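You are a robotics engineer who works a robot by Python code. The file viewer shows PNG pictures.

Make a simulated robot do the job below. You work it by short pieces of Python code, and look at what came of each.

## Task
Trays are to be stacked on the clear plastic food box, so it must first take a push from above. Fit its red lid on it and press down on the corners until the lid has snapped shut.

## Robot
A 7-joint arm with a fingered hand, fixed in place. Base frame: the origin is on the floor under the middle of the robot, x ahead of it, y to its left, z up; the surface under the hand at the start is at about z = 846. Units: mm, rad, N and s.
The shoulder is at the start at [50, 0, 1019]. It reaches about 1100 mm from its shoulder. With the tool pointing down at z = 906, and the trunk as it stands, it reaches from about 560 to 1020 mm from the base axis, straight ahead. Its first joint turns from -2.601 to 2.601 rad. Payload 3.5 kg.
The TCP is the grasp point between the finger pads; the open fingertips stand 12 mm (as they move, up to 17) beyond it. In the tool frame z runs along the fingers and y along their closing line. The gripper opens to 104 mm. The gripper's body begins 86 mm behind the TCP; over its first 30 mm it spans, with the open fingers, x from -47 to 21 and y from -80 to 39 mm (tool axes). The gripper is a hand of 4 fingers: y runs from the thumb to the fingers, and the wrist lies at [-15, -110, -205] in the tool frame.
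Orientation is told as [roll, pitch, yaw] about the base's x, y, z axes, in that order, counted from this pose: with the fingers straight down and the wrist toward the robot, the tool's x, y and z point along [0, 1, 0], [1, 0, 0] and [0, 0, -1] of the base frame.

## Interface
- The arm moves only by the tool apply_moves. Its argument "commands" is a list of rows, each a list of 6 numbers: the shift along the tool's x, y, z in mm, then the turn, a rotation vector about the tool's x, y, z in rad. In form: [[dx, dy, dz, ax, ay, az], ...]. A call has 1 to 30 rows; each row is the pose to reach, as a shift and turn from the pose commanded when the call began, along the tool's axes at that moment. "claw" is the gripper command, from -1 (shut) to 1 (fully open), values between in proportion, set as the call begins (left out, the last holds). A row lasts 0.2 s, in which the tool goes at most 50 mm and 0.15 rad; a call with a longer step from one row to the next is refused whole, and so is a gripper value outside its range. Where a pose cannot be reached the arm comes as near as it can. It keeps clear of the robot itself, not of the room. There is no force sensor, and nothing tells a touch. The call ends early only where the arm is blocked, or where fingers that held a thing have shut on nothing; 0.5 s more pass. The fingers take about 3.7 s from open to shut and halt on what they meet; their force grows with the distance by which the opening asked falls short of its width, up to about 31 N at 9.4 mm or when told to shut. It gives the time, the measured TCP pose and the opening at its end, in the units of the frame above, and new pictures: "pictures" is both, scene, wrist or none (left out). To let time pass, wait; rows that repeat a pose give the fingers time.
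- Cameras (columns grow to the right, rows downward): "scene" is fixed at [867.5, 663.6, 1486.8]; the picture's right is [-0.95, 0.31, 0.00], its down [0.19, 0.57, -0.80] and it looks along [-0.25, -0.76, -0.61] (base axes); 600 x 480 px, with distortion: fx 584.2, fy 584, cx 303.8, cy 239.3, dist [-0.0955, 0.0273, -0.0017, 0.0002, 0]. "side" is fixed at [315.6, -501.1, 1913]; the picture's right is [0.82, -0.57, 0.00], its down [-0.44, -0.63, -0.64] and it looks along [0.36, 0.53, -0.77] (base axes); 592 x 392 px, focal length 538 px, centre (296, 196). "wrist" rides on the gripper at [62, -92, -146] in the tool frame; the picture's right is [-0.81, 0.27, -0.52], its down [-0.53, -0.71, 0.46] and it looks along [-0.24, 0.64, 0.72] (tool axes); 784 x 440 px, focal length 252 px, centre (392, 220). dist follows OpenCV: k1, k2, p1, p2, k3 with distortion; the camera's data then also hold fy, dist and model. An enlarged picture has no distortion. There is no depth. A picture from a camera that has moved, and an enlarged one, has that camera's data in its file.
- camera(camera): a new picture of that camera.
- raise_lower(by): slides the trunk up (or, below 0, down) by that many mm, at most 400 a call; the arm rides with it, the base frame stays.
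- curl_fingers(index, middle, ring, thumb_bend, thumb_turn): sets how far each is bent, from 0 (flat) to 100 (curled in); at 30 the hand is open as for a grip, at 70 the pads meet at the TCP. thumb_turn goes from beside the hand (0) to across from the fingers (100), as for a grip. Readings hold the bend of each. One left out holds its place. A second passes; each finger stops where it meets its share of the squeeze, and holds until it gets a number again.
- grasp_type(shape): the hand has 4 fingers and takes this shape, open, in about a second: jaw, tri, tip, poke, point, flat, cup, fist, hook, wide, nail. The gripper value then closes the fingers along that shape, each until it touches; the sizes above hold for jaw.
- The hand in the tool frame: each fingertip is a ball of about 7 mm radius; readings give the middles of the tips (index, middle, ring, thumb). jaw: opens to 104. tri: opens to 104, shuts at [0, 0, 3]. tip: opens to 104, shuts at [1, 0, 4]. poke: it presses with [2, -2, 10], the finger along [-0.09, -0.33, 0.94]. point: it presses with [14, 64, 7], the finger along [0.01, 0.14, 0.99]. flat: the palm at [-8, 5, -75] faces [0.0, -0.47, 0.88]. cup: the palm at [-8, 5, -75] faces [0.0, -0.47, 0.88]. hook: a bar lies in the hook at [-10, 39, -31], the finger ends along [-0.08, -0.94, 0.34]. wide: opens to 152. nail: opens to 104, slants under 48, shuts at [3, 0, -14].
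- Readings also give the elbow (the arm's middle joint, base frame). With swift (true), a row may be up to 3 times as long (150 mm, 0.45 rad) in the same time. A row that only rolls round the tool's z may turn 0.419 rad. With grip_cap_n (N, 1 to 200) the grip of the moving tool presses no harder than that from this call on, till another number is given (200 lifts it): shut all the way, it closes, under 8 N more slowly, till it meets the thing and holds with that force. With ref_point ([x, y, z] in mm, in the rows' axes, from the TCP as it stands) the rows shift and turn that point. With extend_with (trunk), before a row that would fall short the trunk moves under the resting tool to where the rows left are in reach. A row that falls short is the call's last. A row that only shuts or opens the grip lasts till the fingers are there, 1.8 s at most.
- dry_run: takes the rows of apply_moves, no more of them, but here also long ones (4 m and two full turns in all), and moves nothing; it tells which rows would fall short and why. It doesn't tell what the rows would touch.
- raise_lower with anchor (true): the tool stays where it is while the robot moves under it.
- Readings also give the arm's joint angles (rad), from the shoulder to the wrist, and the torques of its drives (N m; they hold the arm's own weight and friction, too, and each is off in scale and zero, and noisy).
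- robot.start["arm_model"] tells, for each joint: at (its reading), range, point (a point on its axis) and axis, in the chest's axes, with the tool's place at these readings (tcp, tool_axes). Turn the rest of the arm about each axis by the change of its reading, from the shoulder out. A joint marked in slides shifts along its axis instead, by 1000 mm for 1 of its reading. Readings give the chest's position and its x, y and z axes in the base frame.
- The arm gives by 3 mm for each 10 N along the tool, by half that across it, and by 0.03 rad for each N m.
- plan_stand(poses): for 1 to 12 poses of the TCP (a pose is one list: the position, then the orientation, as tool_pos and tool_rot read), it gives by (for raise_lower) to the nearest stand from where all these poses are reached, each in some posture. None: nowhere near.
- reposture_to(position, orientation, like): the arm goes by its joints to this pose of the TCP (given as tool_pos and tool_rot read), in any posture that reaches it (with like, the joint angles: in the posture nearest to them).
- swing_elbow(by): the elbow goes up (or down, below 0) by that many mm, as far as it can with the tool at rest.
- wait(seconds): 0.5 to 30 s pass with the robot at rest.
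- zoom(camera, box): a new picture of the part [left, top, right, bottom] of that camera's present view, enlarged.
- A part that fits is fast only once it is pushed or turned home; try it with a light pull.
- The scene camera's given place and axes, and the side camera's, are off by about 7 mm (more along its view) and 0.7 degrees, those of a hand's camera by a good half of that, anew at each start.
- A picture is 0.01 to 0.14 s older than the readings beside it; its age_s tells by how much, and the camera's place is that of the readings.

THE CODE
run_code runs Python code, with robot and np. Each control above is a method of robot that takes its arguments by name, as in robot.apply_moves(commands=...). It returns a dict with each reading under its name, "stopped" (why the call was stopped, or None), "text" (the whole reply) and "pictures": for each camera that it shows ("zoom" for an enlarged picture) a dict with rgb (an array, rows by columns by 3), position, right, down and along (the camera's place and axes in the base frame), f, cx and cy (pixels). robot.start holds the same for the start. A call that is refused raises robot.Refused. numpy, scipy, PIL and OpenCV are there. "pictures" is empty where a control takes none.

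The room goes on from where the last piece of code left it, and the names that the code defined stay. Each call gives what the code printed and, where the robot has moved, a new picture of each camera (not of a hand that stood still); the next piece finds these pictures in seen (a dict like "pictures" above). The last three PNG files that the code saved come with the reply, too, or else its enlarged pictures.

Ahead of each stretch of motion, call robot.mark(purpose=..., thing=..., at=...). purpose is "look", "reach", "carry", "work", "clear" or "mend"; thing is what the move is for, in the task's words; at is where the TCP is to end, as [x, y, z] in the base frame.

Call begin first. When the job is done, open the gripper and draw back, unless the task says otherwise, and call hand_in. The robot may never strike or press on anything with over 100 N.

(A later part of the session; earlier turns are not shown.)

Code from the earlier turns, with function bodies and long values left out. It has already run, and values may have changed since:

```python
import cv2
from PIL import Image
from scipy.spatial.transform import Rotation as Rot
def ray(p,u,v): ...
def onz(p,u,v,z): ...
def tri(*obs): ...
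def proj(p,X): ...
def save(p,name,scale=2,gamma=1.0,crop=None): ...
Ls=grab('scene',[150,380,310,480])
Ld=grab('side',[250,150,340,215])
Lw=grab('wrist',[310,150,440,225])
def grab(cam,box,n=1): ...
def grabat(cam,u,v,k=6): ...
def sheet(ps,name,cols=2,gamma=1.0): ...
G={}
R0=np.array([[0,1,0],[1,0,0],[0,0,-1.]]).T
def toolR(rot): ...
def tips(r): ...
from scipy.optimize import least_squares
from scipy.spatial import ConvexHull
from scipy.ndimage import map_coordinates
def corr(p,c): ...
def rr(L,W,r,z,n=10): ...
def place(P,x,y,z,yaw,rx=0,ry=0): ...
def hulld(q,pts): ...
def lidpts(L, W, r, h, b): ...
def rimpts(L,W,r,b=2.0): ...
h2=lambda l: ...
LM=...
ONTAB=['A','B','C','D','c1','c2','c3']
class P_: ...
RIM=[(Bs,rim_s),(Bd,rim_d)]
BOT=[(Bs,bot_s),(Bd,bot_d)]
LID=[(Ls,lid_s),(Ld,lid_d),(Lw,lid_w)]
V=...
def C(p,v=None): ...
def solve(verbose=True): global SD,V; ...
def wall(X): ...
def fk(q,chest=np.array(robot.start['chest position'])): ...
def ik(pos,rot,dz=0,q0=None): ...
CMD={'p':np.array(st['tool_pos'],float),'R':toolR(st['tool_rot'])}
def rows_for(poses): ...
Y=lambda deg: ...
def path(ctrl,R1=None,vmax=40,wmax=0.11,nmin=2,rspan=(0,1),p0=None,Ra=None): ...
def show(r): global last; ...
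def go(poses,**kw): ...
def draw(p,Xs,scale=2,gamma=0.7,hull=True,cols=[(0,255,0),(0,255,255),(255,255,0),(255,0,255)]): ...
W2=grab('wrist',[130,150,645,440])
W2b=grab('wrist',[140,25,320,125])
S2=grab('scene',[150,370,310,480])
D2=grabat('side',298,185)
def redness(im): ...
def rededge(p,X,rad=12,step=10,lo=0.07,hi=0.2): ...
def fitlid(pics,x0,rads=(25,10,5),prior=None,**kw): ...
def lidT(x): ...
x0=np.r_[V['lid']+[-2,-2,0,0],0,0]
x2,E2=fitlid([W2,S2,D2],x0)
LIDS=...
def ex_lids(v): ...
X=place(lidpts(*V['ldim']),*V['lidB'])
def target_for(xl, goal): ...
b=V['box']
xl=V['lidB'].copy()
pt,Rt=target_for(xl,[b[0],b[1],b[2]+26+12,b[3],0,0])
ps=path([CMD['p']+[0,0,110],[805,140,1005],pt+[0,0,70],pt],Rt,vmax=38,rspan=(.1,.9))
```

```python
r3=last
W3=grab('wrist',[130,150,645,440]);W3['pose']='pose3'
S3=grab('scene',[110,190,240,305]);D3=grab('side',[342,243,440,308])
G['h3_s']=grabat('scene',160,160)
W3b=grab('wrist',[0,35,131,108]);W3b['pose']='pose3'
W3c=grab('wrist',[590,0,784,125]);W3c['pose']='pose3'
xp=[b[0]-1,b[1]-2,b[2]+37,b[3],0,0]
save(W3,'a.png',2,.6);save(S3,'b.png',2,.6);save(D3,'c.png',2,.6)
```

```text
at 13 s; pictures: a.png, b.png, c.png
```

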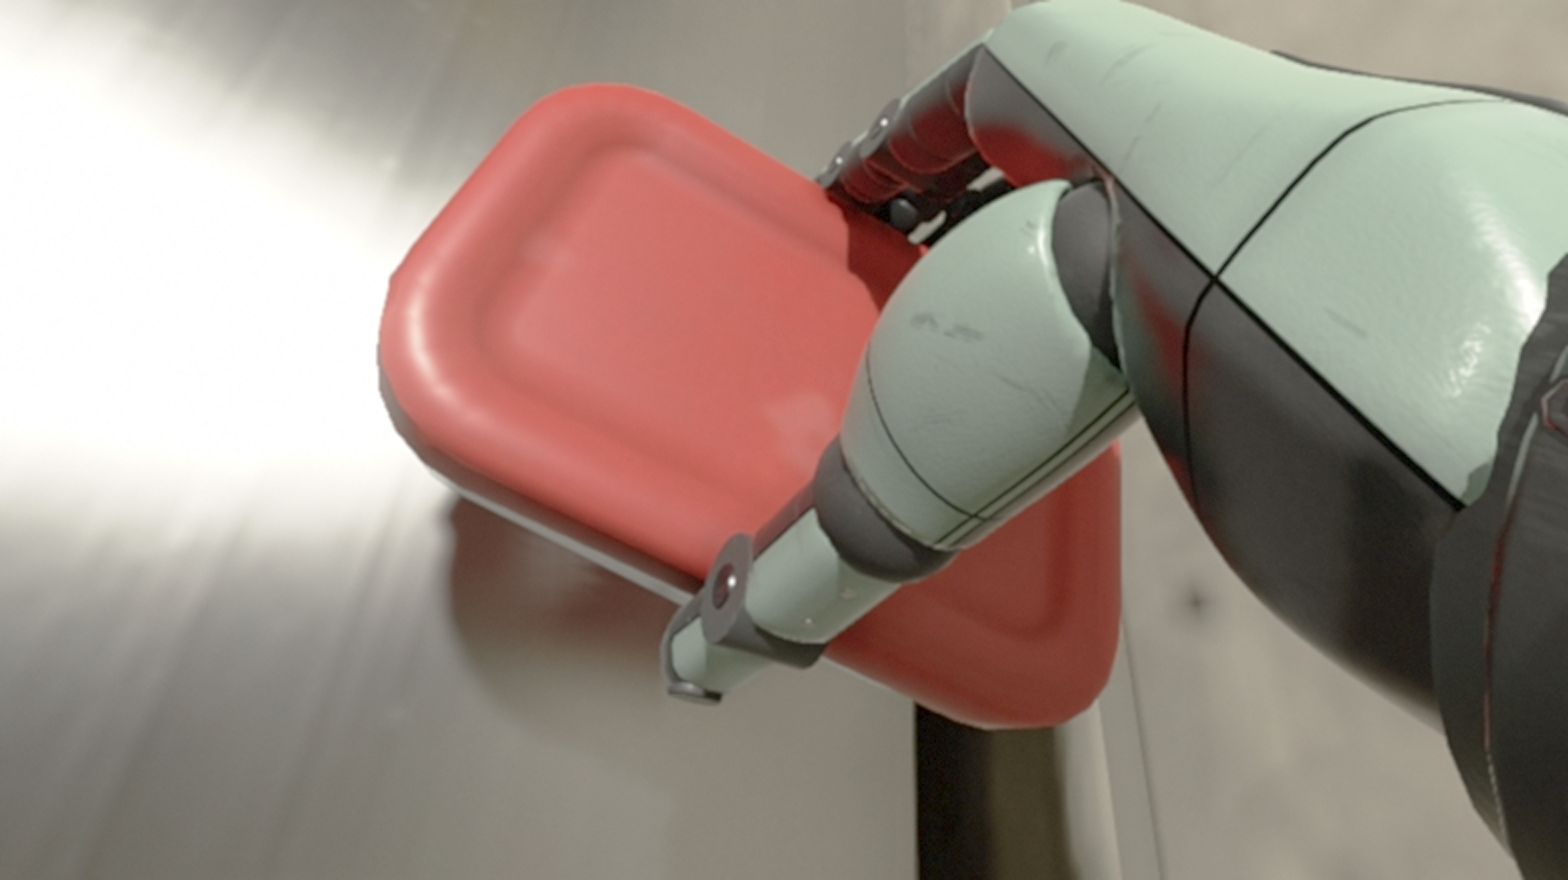

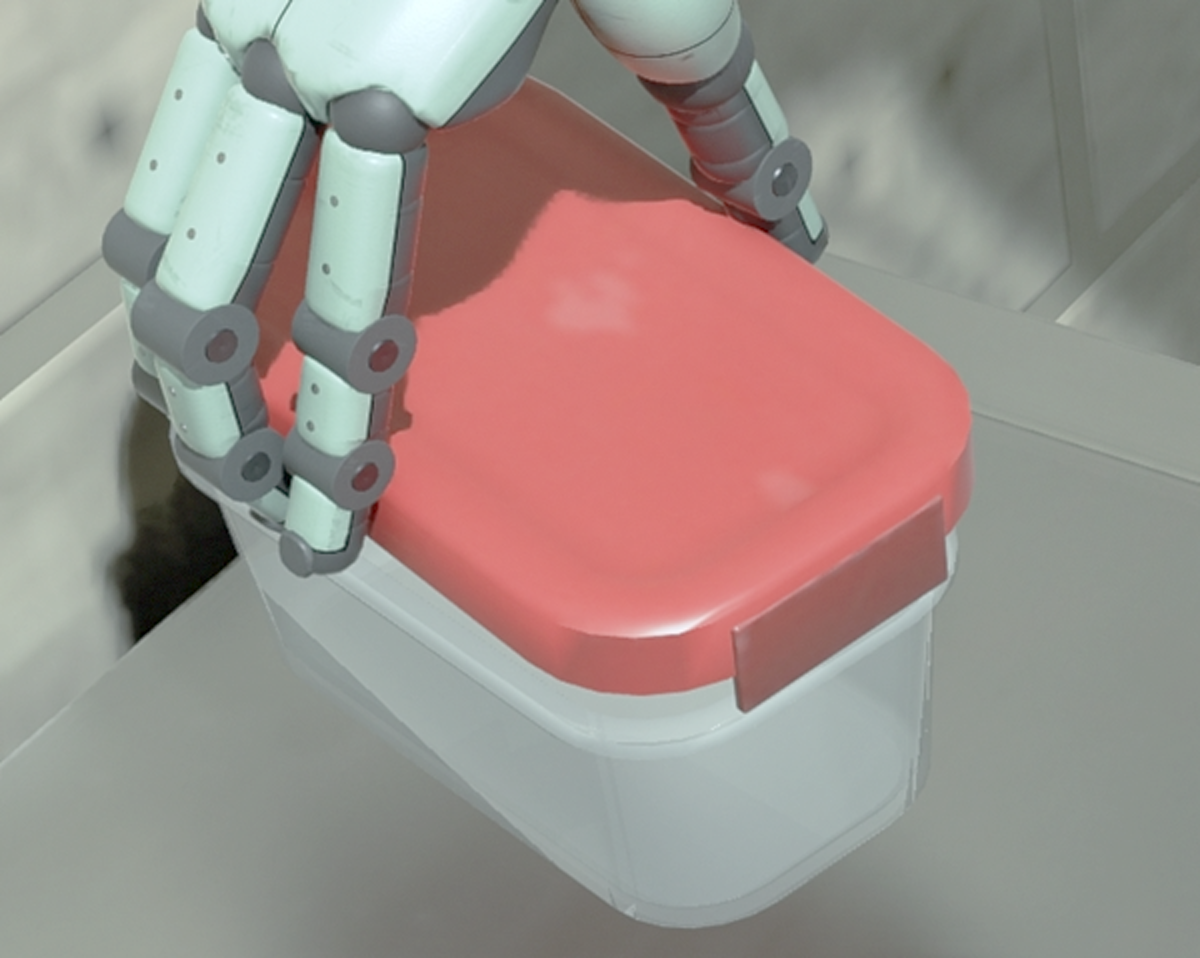

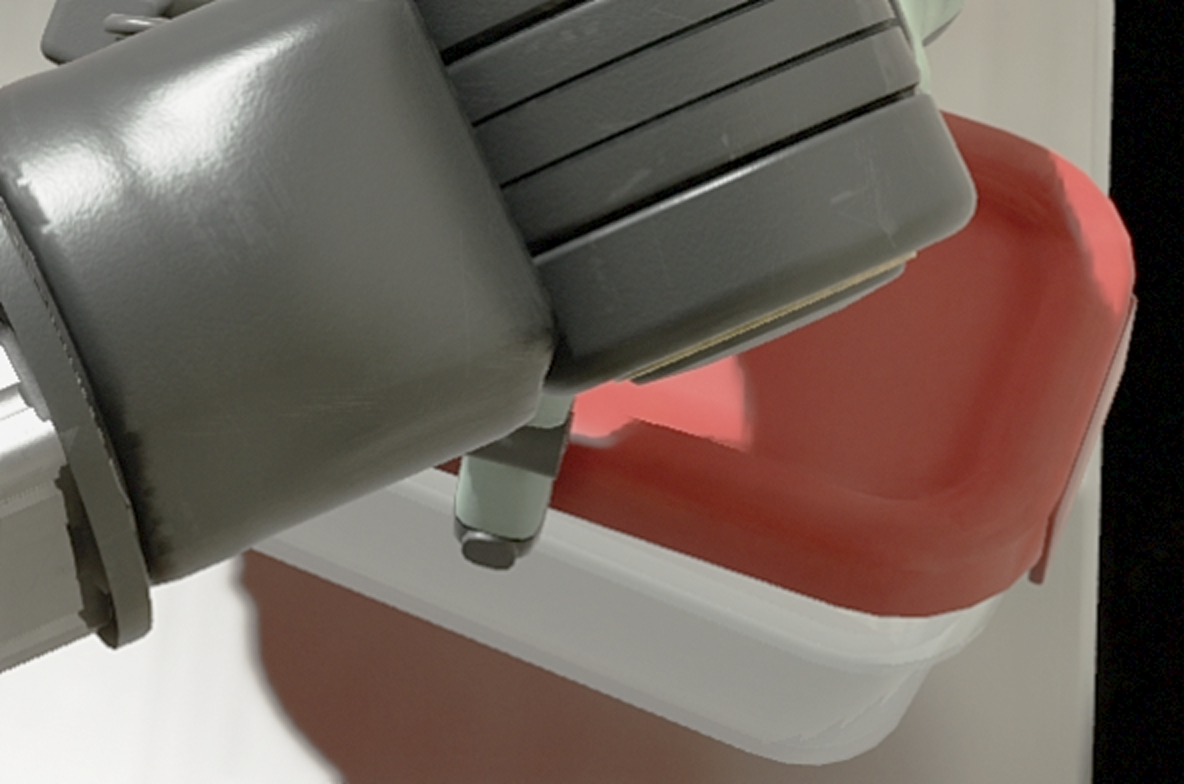

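```python
V['pose3']=np.zeros(6);V['lidC']=np.array(xp)
LIDS['lidC']=[(W3,h2([(377,360),(382,395),(397,430),(420,458),(470,492),(550,529),(680,590),(850,668),(920,703),(985,728),(1050,727),(1088,708),(1110,675),(1120,620),(1120,540),(1119,460),(810,179),(750,143),(690,108),(655,91),(615,83),(575,85),(540,101),(490,157),(440,217)])),
 (S3,h2([(560,94),(620,134),(680,175),(830,276),(880,311),(930,347),(958,377),(971,410),(972,480),(964,513),(720,681),(685,691),(640,695),(590,690),(550,674),(480,623),(400,561)])),
 (D3,h2([(960,115),(1020,138),(1065,158),(1105,192),(1128,235),(1135,275),(1010,585),(985,602),(940,616),(885,617),(830,605),(750,577),(650,542),(570,514),(447,471)]))]
RIM.append((W3,h2([(500,516),(570,549),(670,597)])))
V['tabdim']=np.array([85.5,24.6,-5.2,-25.8])
TABS=[('lid',Ls,(-1,1,0),495,474),('lid',Lw,(-1,1,0),178,166),('lid',Ls,(-1,-1,0),569,343),('lid',Lw,(-1,-1,0),222.5,284.5),('lid',Ld,(-1,-1,0),90.5,220),
 ('lid',Ls,(-1,-1,1),569.5,380),('lid',Lw,(-1,-1,1),201,313),('lid',Ld,(-1,-1,1),92.5,251.5),('lid',Lw,(-1,1,1),157,198.5),('lid',Ld,(1,-1,1),484,308.5),('lid',Ld,(1,1,0),503.5,190.5),
 ('lidC',S3,(-1,1,0),369,315),('lidC',S3,(-1,1,1),372.5,356),('lidC',S3,(-1,-1,0),471,249.5),('lidC',S3,(-1,-1,1),473.5,288.5),('lidC',D3,(1,-1,1),520.5,292),('lidC',D3,(1,1,0),568.5,148.5)]
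def tabpt(t,k): return np.array([[k[0]*t[0],k[1]*t[1],t[2+k[2]]]])
def ex_tabs(v): return {'tabs':np.concatenate([(proj(C(p,v),place(tabpt(v['tabdim'],k),*v[n]))[0]-[a,b_])/1.2 for n,p,k,a,b_ in TABS])}
for k in ('tab1','tab2','tab3'): LM.pop(k);V.pop('L'+k)
EXTRA=[ex_lids,ex_tabs]
solve()
sheet([W3b,W3c,G['h3_s']],'a.png',gamma=.6)
for k in 'ABCD': print(k,proj(C(W3b),V['L'+k]))
print(proj(C(W3c),V['Lscrew']))
```

```text
scene [-3.58 -0.5   5.84 -5.28  4.97  9.17] +- [1.84 1.85 1.41 1.63 1.83 1.51]
side [-3.65 -1.31 -1.9   0.24  1.24 -0.12] +- [2.54 2.42 2.67 1.75 1.7  1.73]
wrist [-2.11  1.    7.83 -4.83 -4.03  3.65] +- [1.28 1.2  1.39 2.01 1.75 1.75]
zt [847.18] +- [1.41]
box [ 840.42 -104.18  905.94  -60.45] +- [1.4  1.44 1.45 0.17]
bdim [163.39  92.11  27.1 ] +- [0.48 0.33 0.62]
bot [143.72  71.5   21.09] +- [1.15 0.69 1.45]
lid [827.63 248.3  873.01 -45.22] +- [1.2  1.07 1.57 0.12]
ldim [169.43  97.66  29.15  16.68   2.33] +- [0.51 0.4  0.43 0.72 0.93]
LA [704.44 166.89 847.17] +- [1.18 1.11 1.42]
LB [753.02 187.31 847.19] +- [1.22 1.13 1.42]
LC [739.88 150.66 847.16] +- [1.22 1.15 1.42]
LD [716.23 162.65 847.19] +- [1.2  1.13 1.42]
Lcap [ 982.96  177.72 1063.96] +- [1.39 1.31 1.5 ]
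Lc1 [467.13 104.66 846.96] +- [1.37 1.38 1.6 ]
Lc2 [ 799.5  -279.66  846.08] +- [1.85 2.1  1.76]
Lc3 [802.22 436.75 847.28] +- [1.43 1.28 1.64]
Lhd [723.34 509.22 812.88] +- [1.12 0.9  1.56]
Li1 [ 558.44  267.91 1136.56] +- [1.12 1.18 1.48]
Li2 [ 549.87  270.04 1160.75] +- [1.12 1.19 1.47]
Lt1 [ 452.18  264.21 1143.65] +- [1.11 1.21 1.52]
Lscrew [1008.92 -106.79 1139.11] +- [1.6  1.66 1.55]
Lbrick [ 995.68 -138.24 1129.43] +- [1.66 1.79 1.61]
pose0 [-0.07  0.05 -0.04  0.16 -1.07  0.71] +- [0.38 0.39 0.38 1.13 1.25 0.99]
pose1 [-0.52  0.1   0.27 -1.48  0.64  0.37] +- [0.39 0.34 0.34 1.25 1.1  0.98]
pose2 [ 0.2   0.01 -0.36  0.44 -0.68 -0.74] +- [0.35 0.33 0.35 1.1  1.12 1.02]
lidB [826.87 247.92 872.79 -46.05   0.35   0.29] +- [1.2  1.1  1.57 0.2  0.32 0.21]
pose3 [ 0.27 -0.13  0.17  0.3   0.71 -0.04] +- [0.39 0.38 0.37 1.18 1.23 1.17]
lidC [ 838.74 -104.65  941.92  -60.21   -1.21   -4.82] +- [1.39 1.39 1.58 0.16 0.3  0.21]
tabdim [ 85.17  24.5   -5.21 -25.97] +- [0.22 0.14 0.69 0.7 ]
{'ps': 0.85, 'pd': 0.42, 'pw': 1.17, 'pose0': 0.45, 'pose1': 0.83, 'pose2': 0.56, 'pose3': 0.44, 'zt': 0.78, 'A': 0.4, 'B': 0.77, 'C': 0.14, 'D': 0.2, 'cap': 0.46, 'c1': 0.47, 'c2': 0.89, 'c3': 0.47, 'hd': 0.7, 'i1': 0.24, 'i2': 0.17, 't1': 0.25, 'screw': 0.65, 'brick': 0.21, 'tab': 0.43, 'rim0': 0.72, 'rim1': 0.57, 'rim2': 3.46, 'bot0': 0.38, 'bot1': 0.24, 'lid0': 0.31, 'lid1': 0.58, 'lid2': 0.6, 'lid3': 0.52, 'b': 0.67, 'lidB0': 0.68, 'lidB1': 0.35, 'lidB2': 0.42, 'lidC0': 0.34, 'lidC1': 0.41, 'lidC2': 0.51, 'lidBprior': 0.8, 'tabs': 0.57}
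A [[-60.45 262.41]]
B [[482.89 162.16]]
C [[452.36 364.34]]
D [[120.07 291.69]]
[[802.77  63.06]]
at 13 s; pictures: a.png
```

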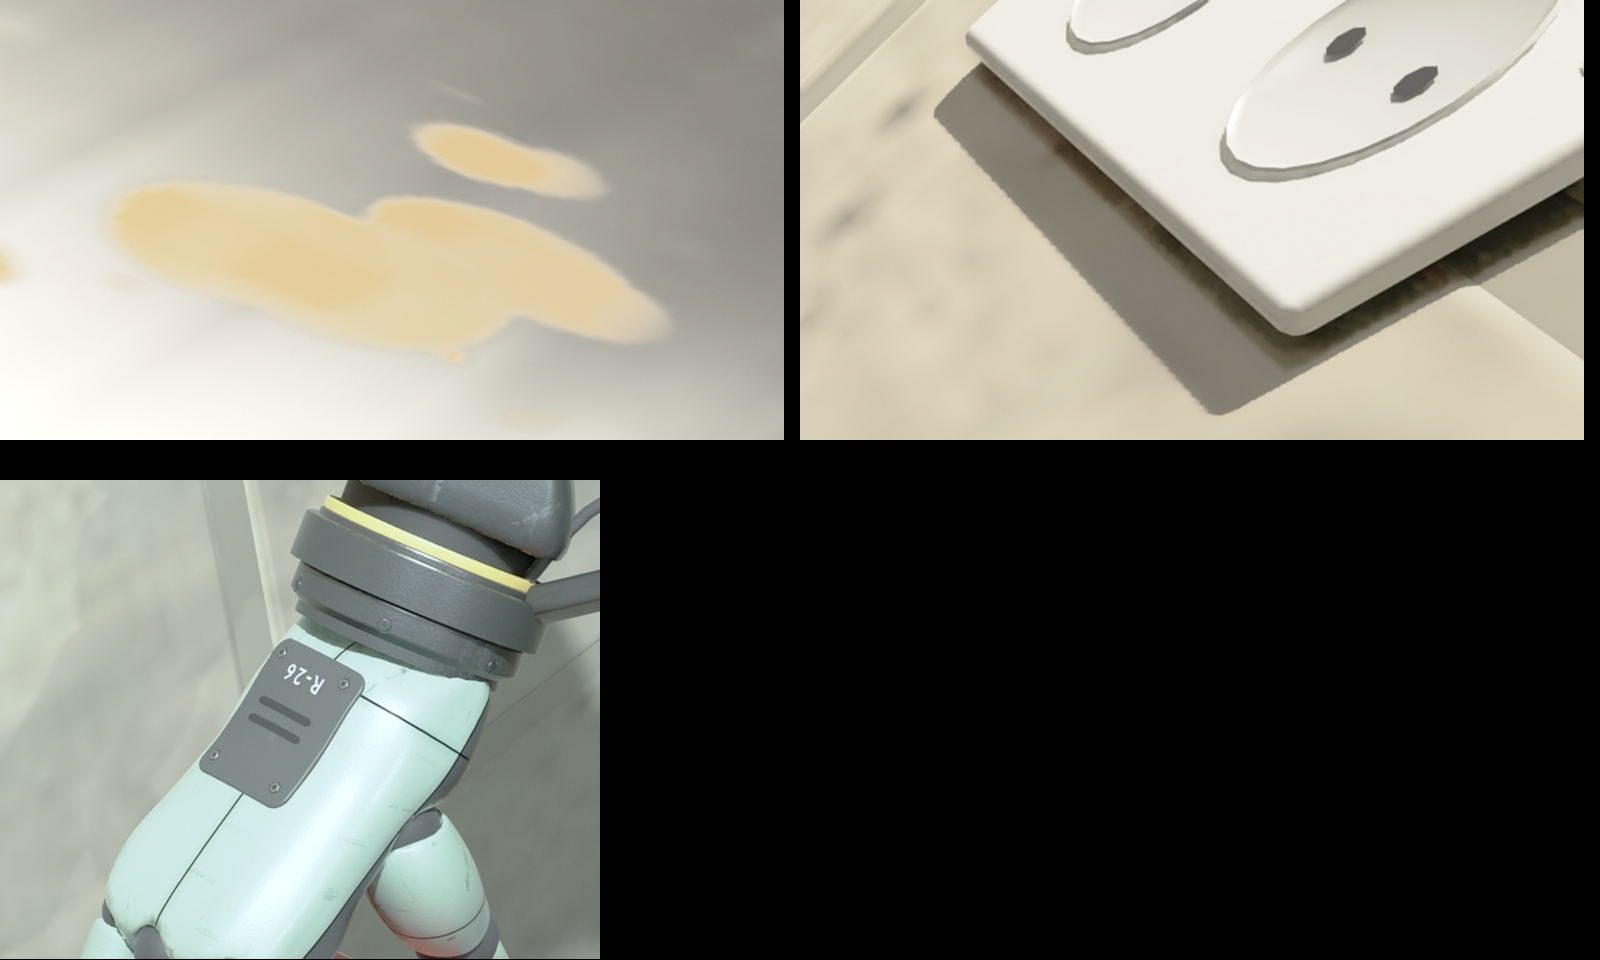

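```python
import inspect
def solve(verbose=True):
    global V,SD,COV,PP
    P=P_()
    for k,o in LM.items():
        if 'L'+k not in V: V['L'+k]=tri(*[(p,u,v) for p,u,v,s in o])[0]
    for k,v in V.items(): P.add(k,v)
    def res(x,d=False):
        v=P.un(x);R={}
        R['ps']=v['scene']/[4,4,7,7,7,7];R['pd']=v['side']/[4,4,7,7,7,7];R['pw']=v['wrist']/[2.5,2.5,5,4.5,4.5,4.5]
        for k in v:
            if k.startswith('pose'): R[k]=v[k]/[.7,.7,.7,2.2,2.2,2.2]
        R['zt']=(v['zt']-846)/1.2
        for k,o in LM.items():
            R[k]=np.concatenate([(proj(C(p,v),v['L'+k])[0]-[a,b])/s for p,a,b,s in o])
        R['tab']=np.array([(v['L'+k][2]-v['zt'][0])/(1.0 if k[0]=='c' else .2) for k in ONTAB]+[(v['lid'][2]+v['tabdim'][3]-v['zt'][0])/.4])
        X=place(rimpts(*v['bdim'],v['rb'][0]),*v['box'])
        for i,(p,q) in enumerate(RIM): R['rim%d'%i]=hulld(proj(C(p,v),X),q)/1.5
        X=place(rimpts(*v['bot']),v['box'][0],v['box'][1],v['zt'][0]+4,v['box'][3])
        for i,(p,q) in enumerate(BOT): R['bot%d'%i]=hulld(proj(C(p,v),X),q)/1.5
        X=place(lidpts(*v['ldim']),*v['lid'])
        for i,(p,q) in enumerate(LID): R['lid%d'%i]=hulld(proj(C(p,v),X),q)/1.5
        R['b']=np.array([(v['ldim'][4]-3)/1,(v['rb'][0]-2)/.7])
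        for f in EXTRA: R.update(f(v))
        return R if d else np.concatenate(list(R.values()))
    s=least_squares(res,np.array(P.x,float),loss='soft_l1',f_scale=2,max_nfev=25)
    V=P.un(s.x);COV=np.linalg.pinv(s.jac.T@s.jac);PP=P; SD=P.un(np.sqrt(np.diag(COV)))
    if verbose:
        for k in V:
            if k[0]!='L': print(k,V[k],'+-',SD[k])
        print({k:round(float(np.sqrt(np.mean(r**2))),2) for k,r in res(s.x,True).items()})
V['rb']=np.array([2.0])
LM['B'].append((W3b,478,155,4));LM['C'].append((W3b,453,356,2));LM['D'].append((W3b,125,283,3))
solve()
def rel(k):
    b=V['box'];dv=Rot.from_euler('z',-b[3],degrees=True).apply(V[k][:3]-b[:3]);print('lid in box frame',dv,'yaw',round(V[k][3]-b[3],2),'tilt',V[k][4:])
rel('lidC')
XB=place(rimpts(*V['bdim'],V['rb'][0]),*V['box']);XL=place(lidpts(*V['ldim']),*V['lidC'])
for p,n in ((W3,'a'),(S3,'b'),(D3,'c')): Image.fromarray(draw(p,[XL,XB],gamma=.6)).save(n+'.png')
```

```text
scene [-3.68  0.53  5.69 -4.54  3.65  8.62] +- [2.1  1.81 1.68 1.67 2.12 1.71]
side [-1.97 -1.19 -1.71  0.37  0.63 -1.55] +- [2.68 2.39 3.31 1.72 1.8  2.05]
wrist [-1.81  1.17  8.76 -3.79 -3.31  1.32] +- [1.44 1.35 1.5  2.48 2.17 2.08]
zt [846.65] +- [1.15]
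box [ 841.86 -104.39  906.42  -60.29] +- [1.84 1.85 1.36 0.18]
bdim [163.19  91.79  26.87] +- [0.54 0.4  0.62]
bot [143.59  71.33  20.9 ] +- [0.98 0.63 1.14]
lid [828.56 248.33 872.59 -45.13] +- [1.59 1.4  1.33 0.15]
ldim [169.48  97.66  29.15  16.84   2.48] +- [0.56 0.42 0.43 0.72 0.91]
pose0 [-0.19  0.18 -0.04  0.43 -1.99  1.81] +- [0.64 0.66 0.64 1.85 1.9  1.47]
pose1 [-0.9  -0.04  0.23 -2.36  1.24  0.99] +- [0.62 0.55 0.49 2.03 1.89 1.48]
pose2 [ 0.34  0.11 -0.42  0.24 -1.04 -0.63] +- [0.57 0.54 0.51 1.87 1.89 1.5 ]
lidB [827.85 247.89 872.39 -45.98   0.33   0.25] +- [1.59 1.42 1.35 0.21 0.32 0.21]
pose3 [ 0.51 -0.16  0.36  0.58  0.9  -1.84] +- [0.63 0.6  0.56 1.99 1.76 1.58]
lidC [ 840.14 -104.88  941.64  -60.09   -1.26   -4.92] +- [1.83 1.81 1.38 0.18 0.29 0.21]
tabdim [ 85.16  24.51  -5.38 -26.09] +- [0.24 0.14 0.69 0.68]
rb [2.91] +- [0.49]
{'ps': 0.79, 'pd': 0.27, 'pw': 0.93, 'pose0': 0.53, 'pose1': 0.75, 'pose2': 0.4, 'pose3': 0.54, 'zt': 0.54, 'A': 0.41, 'B': 0.77, 'C': 0.21, 'D': 0.44, 'cap': 0.44, 'c1': 0.45, 'c2': 0.81, 'c3': 0.47, 'hd': 0.48, 'i1': 0.19, 'i2': 0.23, 't1': 0.19, 'screw': 0.7, 'brick': 0.21, 'tab': 0.41, 'rim0': 0.55, 'rim1': 0.56, 'rim2': 3.86, 'bot0': 0.48, 'bot1': 0.33, 'lid0': 0.28, 'lid1': 0.56, 'lid2': 0.59, 'lid3': 0.46, 'b': 0.99, 'lidB0': 0.67, 'lidB1': 0.35, 'lidB2': 0.41, 'lidC0': 0.31, 'lidC1': 0.39, 'lidC2': 0.49, 'lidBprior': 0.74, 'tabs': 0.54}
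lid in box frame [-0.43 -1.74 35.22] yaw 0.2 tilt [-1.26 -4.92]
at 13 s; pictures: a.png, b.png, c.png
```

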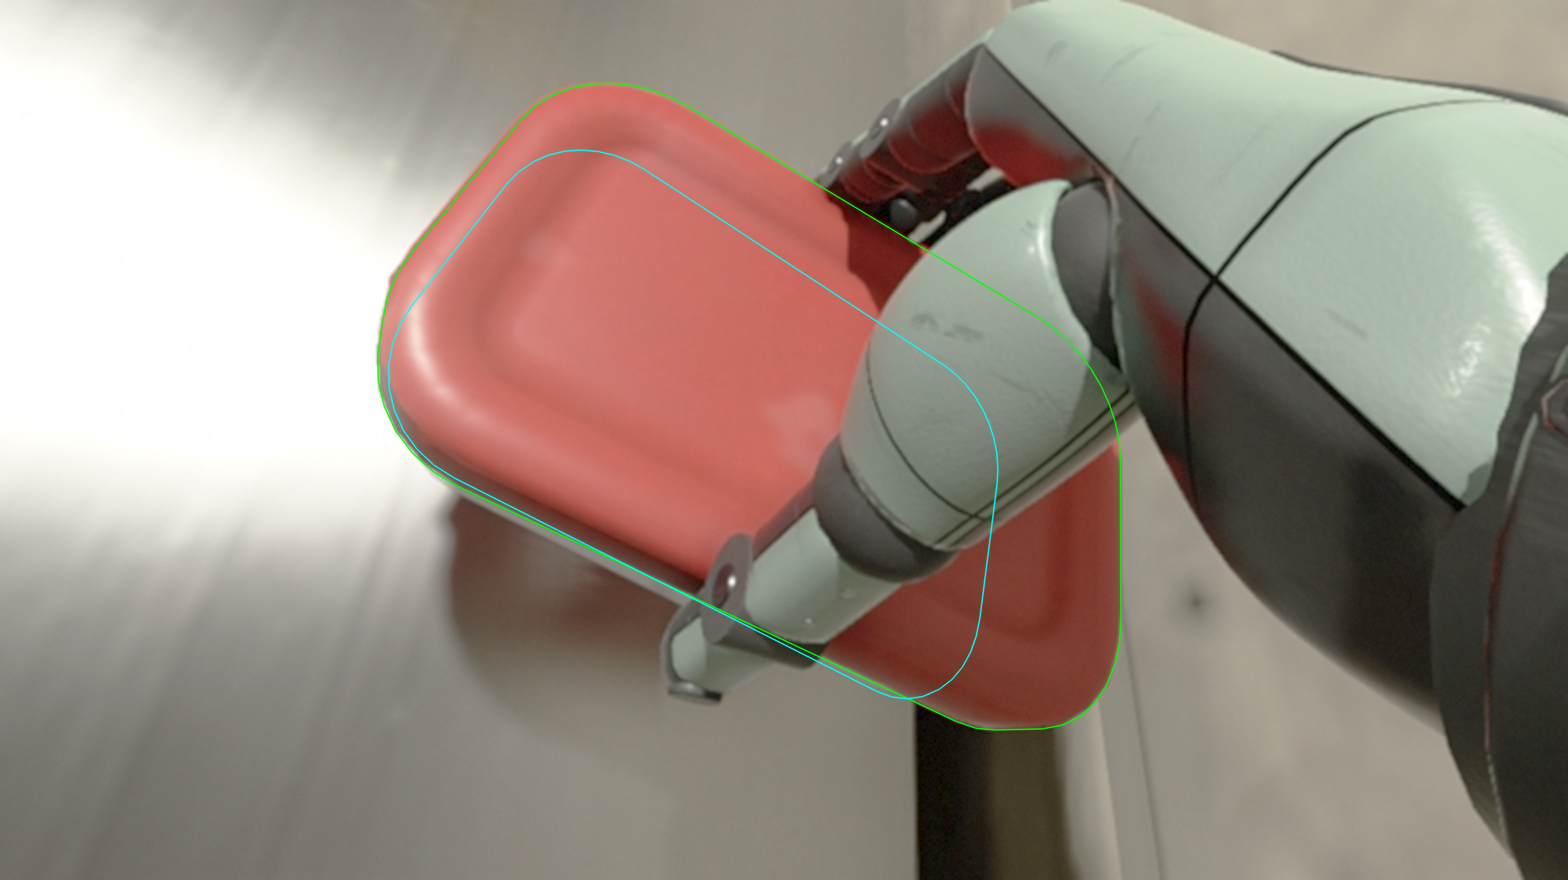

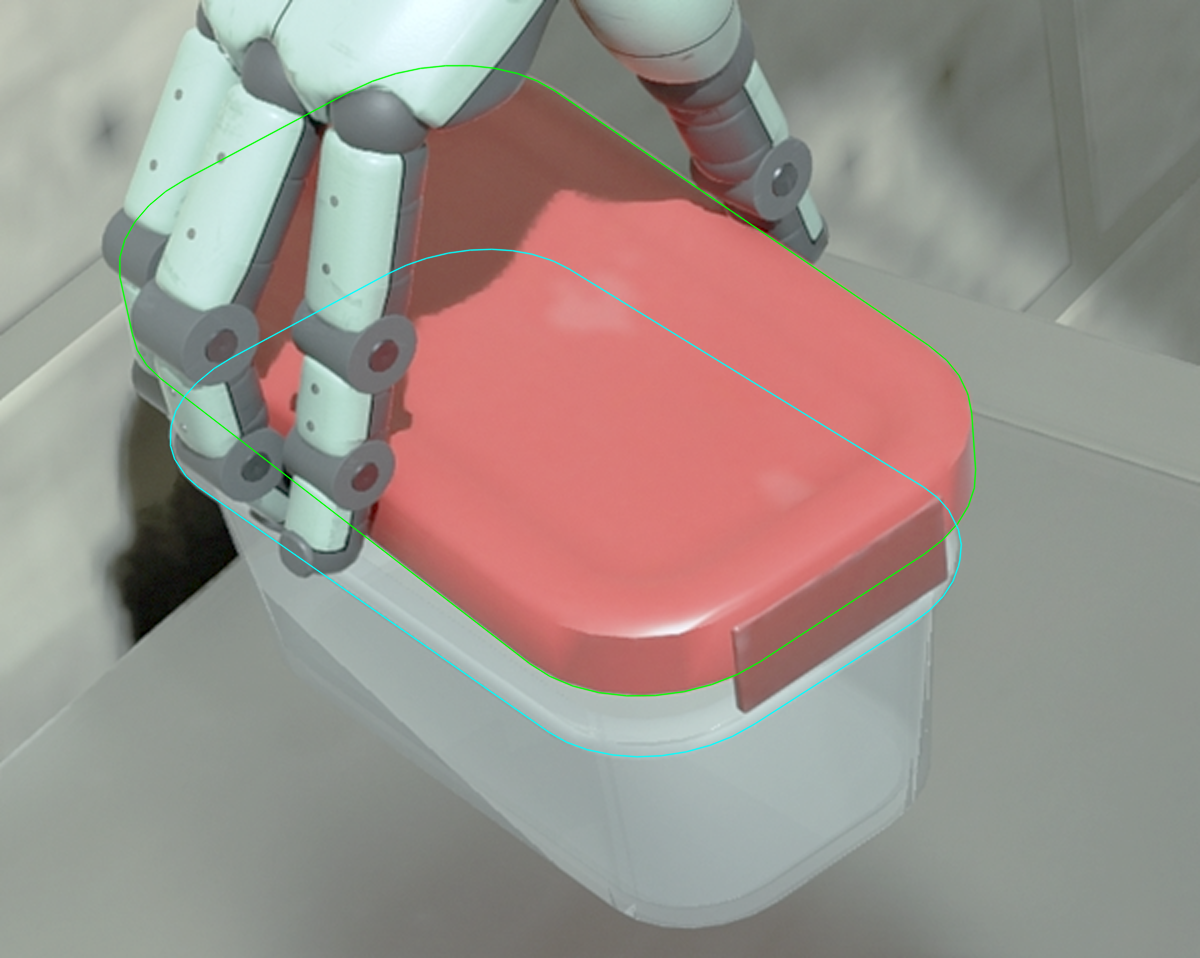

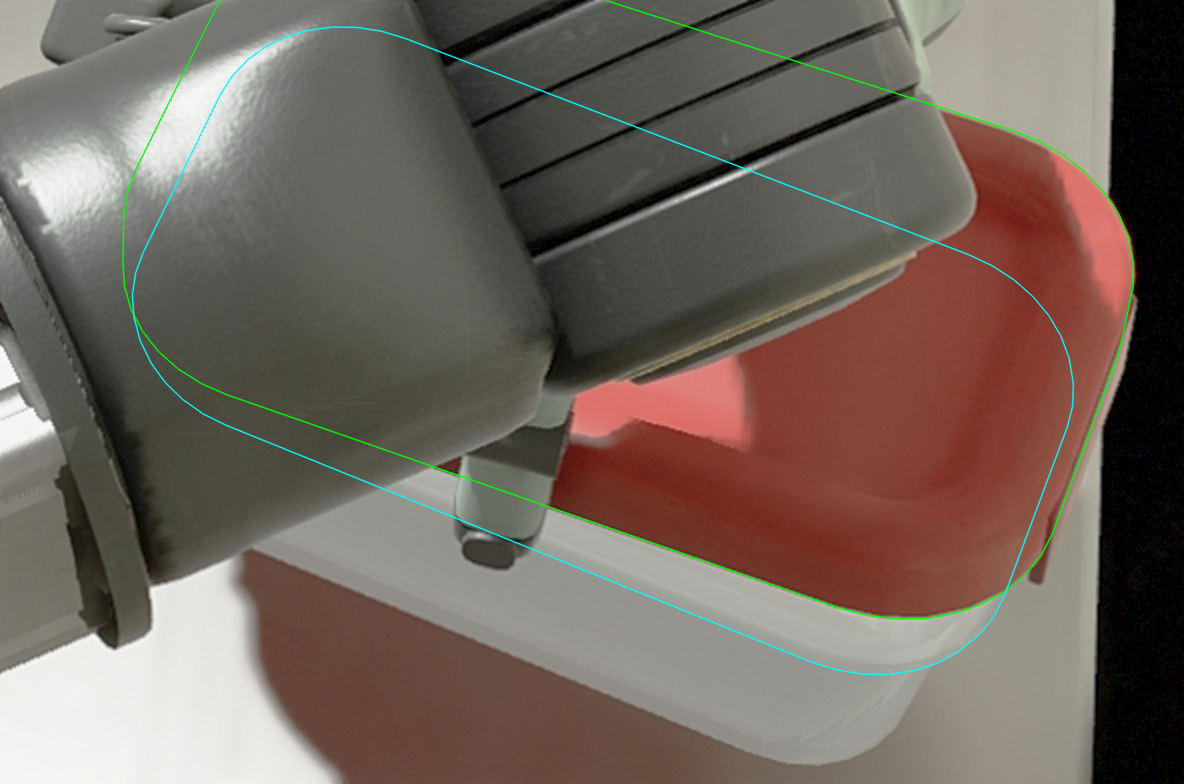

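```python
BOT.append(RIM.pop())
solve();rel('lidC')
b=V['box']
pt,Rt=target_for(V['lidC'],[b[0],b[1],b[2]+28.5,b[3],0,0])
print(pt,Rot.from_matrix(Rt@R0.T).as_euler('xyz',degrees=True),'wrist to wall',wall(pt+Rt@[-15,-110,-205]))
assert np.linalg.norm(pt-CMD['p'])<10
robot.mark(purpose='carry',thing='red lid',at=[float(pt[0]),float(pt[1]),908.0])
r=go(path([pt],Rt,vmax=5,wmax=0.04,nmin=3))
r4=last
W4=grab('wrist',[130,150,645,440]);W4['pose']='pose4'
S4=grab('scene',[110,190,240,305]);D4=grab('side',[342,243,440,308])
XB=place(rimpts(*V['bdim'],V['rb'][0]),*V['box']);XL=place(lidpts(*V['ldim']),b[0],b[1],b[2]+28.5,b[3])
for p,n in ((W4,'a'),(S4,'b'),(D4,'c')): save(p,n+'.png',2,.6)
```

```text
scene [-2.82  0.31  5.82 -5.14  2.69  8.84] +- [2.06 1.81 1.67 1.67 2.09 1.69]
side [-1.21 -1.15 -0.9   0.55 -0.05 -1.79] +- [2.65 2.38 3.3  1.72 1.78 2.04]
wrist [-2.01  1.15  8.78 -3.41 -3.26  1.68] +- [1.44 1.35 1.49 2.39 2.14 2.06]
zt [846.67] +- [1.16]
box [ 842.04 -103.91  906.73  -60.28] +- [1.82 1.84 1.37 0.18]
bdim [162.95  91.23  26.3 ] +- [0.54 0.4  0.61]
bot [143.57  71.46  21.  ] +- [0.97 0.58 1.11]
lid [828.5  248.6  872.53 -45.12] +- [1.57 1.4  1.33 0.15]
ldim [169.55  97.93  29.25  16.46   2.64] +- [0.56 0.42 0.43 0.71 0.89]
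pose0 [-0.23  0.15  0.01  0.27 -2.01  1.5 ] +- [0.64 0.66 0.64 1.83 1.88 1.43]
pose1 [-0.89 -0.09  0.22 -2.21  1.27  0.9 ] +- [0.62 0.55 0.49 2.   1.89 1.47]
pose2 [ 0.38  0.07 -0.43  0.41 -1.1  -0.65] +- [0.57 0.54 0.51 1.87 1.9  1.49]
lidB [827.79 248.14 872.32 -45.98   0.36   0.22] +- [1.57 1.41 1.34 0.21 0.32 0.21]
pose3 [ 0.49 -0.05  0.32  0.53  0.97 -1.32] +- [0.62 0.6  0.56 1.94 1.75 1.54]
lidC [ 840.14 -104.59  941.47  -60.07   -1.28   -5.08] +- [1.81 1.8  1.38 0.17 0.29 0.2 ]
tabdim [ 85.12  24.5   -5.23 -25.95] +- [0.24 0.14 0.67 0.67]
rb [3.21] +- [0.51]
{'ps': 0.76, 'pd': 0.21, 'pw': 0.93, 'pose0': 0.49, 'pose1': 0.73, 'pose2': 0.42, 'pose3': 0.47, 'zt': 0.56, 'A': 0.42, 'B': 0.73, 'C': 0.17, 'D': 0.37, 'cap': 0.49, 'c1': 0.49, 'c2': 0.83, 'c3': 0.47, 'hd': 0.5, 'i1': 0.17, 'i2': 0.24, 't1': 0.19, 'screw': 0.69, 'brick': 0.2, 'tab': 0.42, 'rim0': 0.48, 'rim1': 0.45, 'bot0': 0.51, 'bot1': 0.33, 'bot2': 0.7, 'lid0': 0.28, 'lid1': 0.59, 'lid2': 0.53, 'lid3': 0.47, 'b': 1.25, 'lidB0': 0.68, 'lidB1': 0.34, 'lidB2': 0.42, 'lidC0': 0.26, 'lidC1': 0.41, 'lidC2': 0.45, 'lidBprior': 0.72, 'tabs': 0.5}
lid in box frame [-0.35 -1.99 34.74] yaw 0.21 tilt [-1.28 -5.08]
[843.56 -98.83 931.49] [ 5.07 -1.34 30.42] wrist to wall 134.25055761385784
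stopped None
time_s 13.9
tool_pos [843.2, -100.6, 932.1]
tool_rot [0.093, -0.025, 0.533]
grip_width 96.5
bend [32.0, 36.0, 37.0, 17.0, 97.0]
fingertips [[5.2, 55.2, 3.4], [-11.3, 50.8, 3.9], [-27.3, 51.4, -0.2], [0.5, -59.5, 0.7]]
joint angles [0.26, 1.726, 0.173, 0.173, 0.536, -1.309, -0.792]
joint torques [0.92, 19.55, 4.82, 3.12, 1.0, 0.38, 0.55]
chest position [0.0, -0.8, 1018.2]
meas-cmd [-0.36 -1.77  0.61] mrad [4.71 0.92 2.24]
at 14 s; pictures: scene, wrist, side, a.png, b.png, c.png
```

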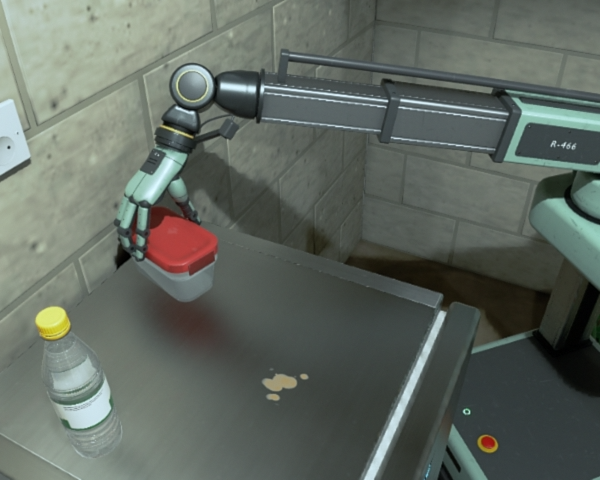

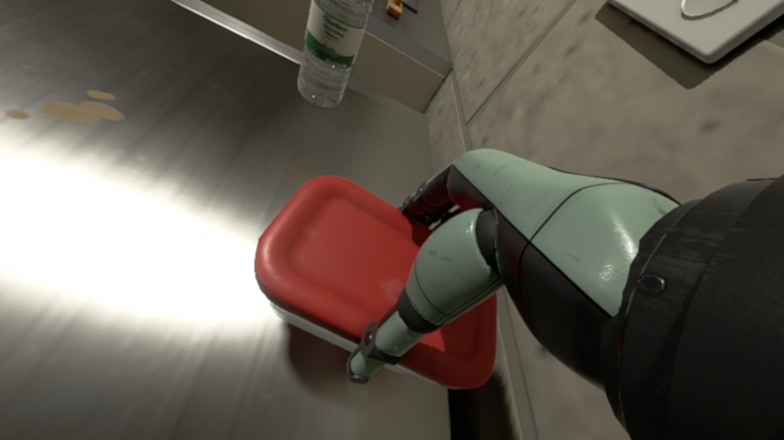

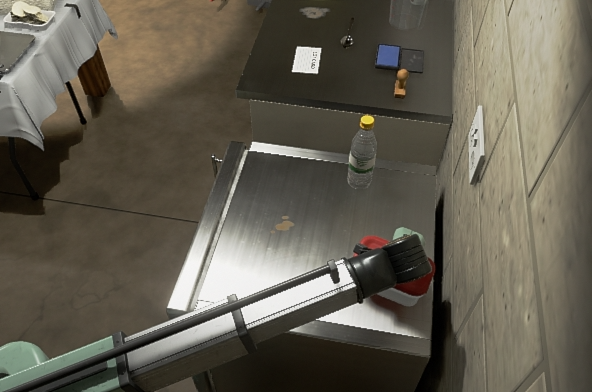

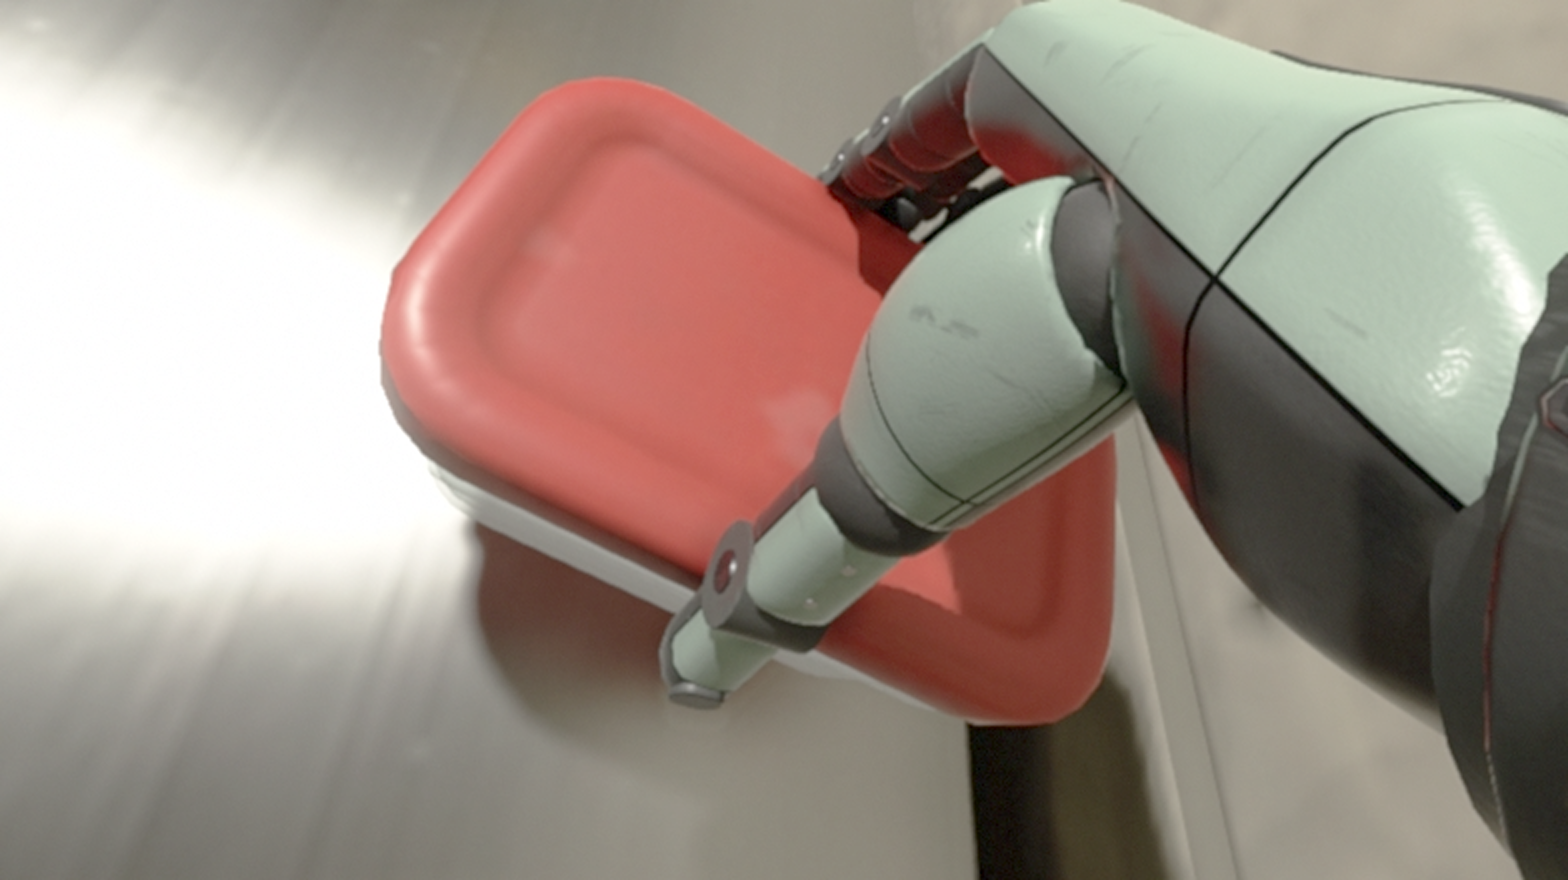

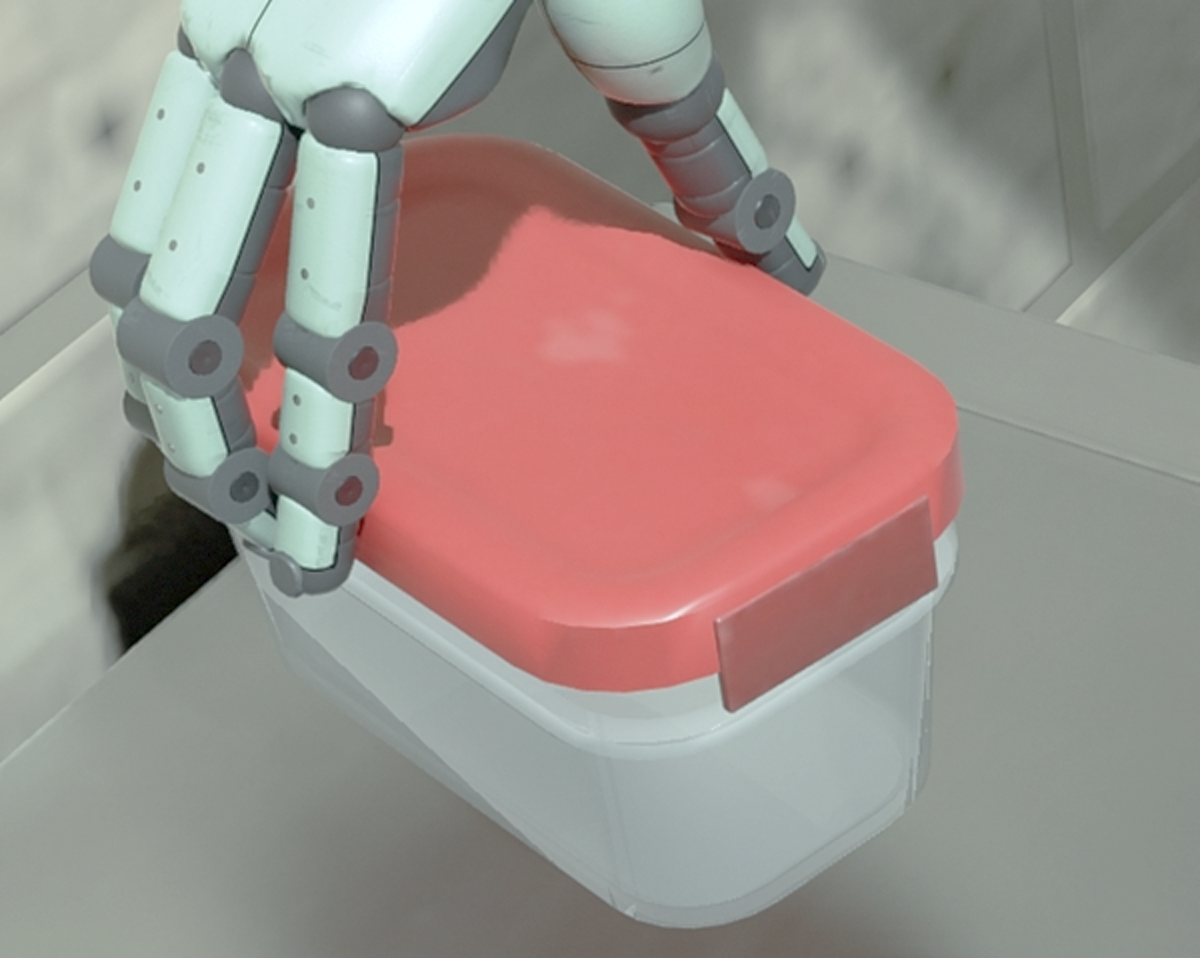

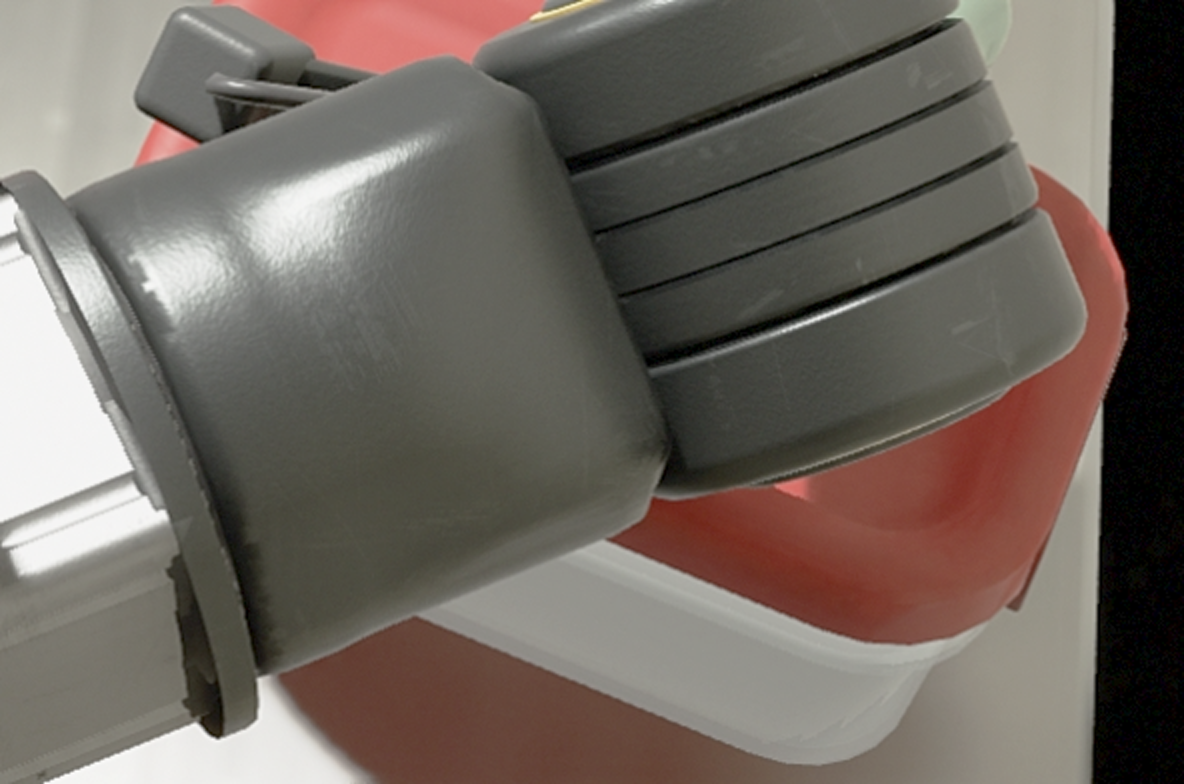

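```python
V['pose4']=np.zeros(6);V['lidD']=np.array([b[0],b[1],b[2]+28.5,b[3],0,0])
LIDS['lidD']=[(W4,h2([(379,355),(384,390),(399,425),(424,455),(480,488),(560,525),(670,580),(850,667),(920,701),(975,724),(1045,724),(1082,706),(1103,672),(1112,620),(1114,540),(1115,455),(810,175),(750,138),(690,102),(655,85),(615,77),(575,79),(540,97),(490,153),(440,212)])),
 (S4,h2([(430,139),(470,135),(520,140),(560,154),(630,195),(820,305),(880,340),(920,364),(945,390),(958,422),(963,485),(956,517),(700,678),(660,688),(610,692),(565,686),(530,671),(460,624),(380,571)])),
 (D4,h2([(147,140),(1045,172),(1085,202),(1113,245),(1127,290),(995,617),(955,636),(905,644),(860,640),(800,619),(720,586),(630,548)]))]
BOT.append((W4,h2([(500,533),(570,565),(660,606),(800,671)])))
TABS+=[('lidD',S4,(-1,1,0),360,311),('lidD',S4,(-1,1,1),365.5,356),('lidD',S4,(-1,-1,0),464,248.5),('lidD',S4,(-1,-1,1),469,292.5),('lidD',D4,(1,-1,1),509,305.5)]
solve();rel('lidD')
XB=place(rimpts(*V['bdim'],V['rb'][0]),*V['box']);XL=place(lidpts(*V['ldim']),*V['lidD'])
for p,n in ((W4,'a'),(S4,'b')): Image.fromarray(draw(p,[XL,XB],gamma=.6)).save(n+'.png')
```

```text
scene [-2.85  0.5   5.82 -5.28  2.69  8.4 ] +- [2.04 1.79 1.63 1.62 1.94 1.59]
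side [-1.44 -1.08 -0.13  0.82 -0.04 -1.8 ] +- [2.53 2.34 3.   1.7  1.71 1.87]
wrist [-2.07  0.8   8.9  -2.98 -3.17  1.45] +- [1.43 1.29 1.47 2.28 2.13 1.93]
zt [846.71] +- [1.15]
box [ 842.11 -103.35  906.58  -60.26] +- [1.71 1.67 1.35 0.17]
bdim [162.88  91.23  26.32] +- [0.52 0.39 0.61]
bot [143.64  71.69  21.21] +- [0.95 0.53 1.08]
lid [828.52 249.02 872.27 -45.11] +- [1.53 1.32 1.33 0.13]
ldim [169.4   97.74  29.11  16.13   2.18] +- [0.5  0.38 0.38 0.67 0.9 ]
pose0 [-0.26  0.21  0.05 -0.18 -2.54  1.59] +- [0.64 0.66 0.63 1.79 1.89 1.4 ]
pose1 [-0.96 -0.04  0.32 -2.3   1.17  0.97] +- [0.62 0.54 0.48 2.01 1.87 1.45]
pose2 [ 0.29  0.11 -0.31  0.34 -1.22 -0.53] +- [0.56 0.53 0.49 1.86 1.9  1.47]
lidB [827.8  248.53 872.05 -45.93   0.43   0.26] +- [1.53 1.34 1.34 0.2  0.32 0.21]
pose3 [ 0.32 -0.05  0.47  0.36  0.51 -0.99] +- [0.53 0.54 0.5  1.86 1.68 1.48]
lidC [ 840.19 -104.09  941.05  -60.09   -1.22   -5.08] +- [1.7  1.64 1.38 0.17 0.28 0.2 ]
tabdim [ 85.11  24.52  -4.98 -25.66] +- [0.22 0.12 0.66 0.65]
rb [3.17] +- [0.5]
pose4 [ 0.32 -0.17 -0.38  0.86  1.05 -0.61] +- [0.56 0.53 0.52 1.98 2.06 2.02]
lidD [ 842.98 -103.08  935.21  -60.38    1.29    1.26] +- [1.7  1.66 1.36 0.17 0.3  0.18]
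{'ps': 0.75, 'pd': 0.22, 'pw': 0.91, 'pose0': 0.59, 'pose1': 0.78, 'pose2': 0.36, 'pose3': 0.4, 'pose4': 0.41, 'zt': 0.59, 'A': 0.41, 'B': 0.75, 'C': 0.17, 'D': 0.37, 'cap': 0.49, 'c1': 0.47, 'c2': 0.87, 'c3': 0.48, 'hd': 0.47, 'i1': 0.18, 'i2': 0.23, 't1': 0.2, 'screw': 0.73, 'brick': 0.23, 'tab': 0.43, 'rim0': 0.48, 'rim1': 0.46, 'bot0': 0.47, 'bot1': 0.34, 'bot2': 0.59, 'bot3': 0.35, 'lid0': 0.31, 'lid1': 0.63, 'lid2': 0.53, 'lid3': 0.45, 'b': 1.32, 'lidB0': 0.69, 'lidB1': 0.36, 'lidB2': 0.42, 'lidC0': 0.26, 'lidC1': 0.39, 'lidC2': 0.42, 'lidD0': 0.34, 'lidD1': 0.67, 'lidD2': 0.4, 'lidBprior': 0.82, 'tabs': 0.48}
lid in box frame [ 0.2   0.9  28.63] yaw -0.12 tilt [1.29 1.26]
at 14 s; pictures: a.png, b.png
```

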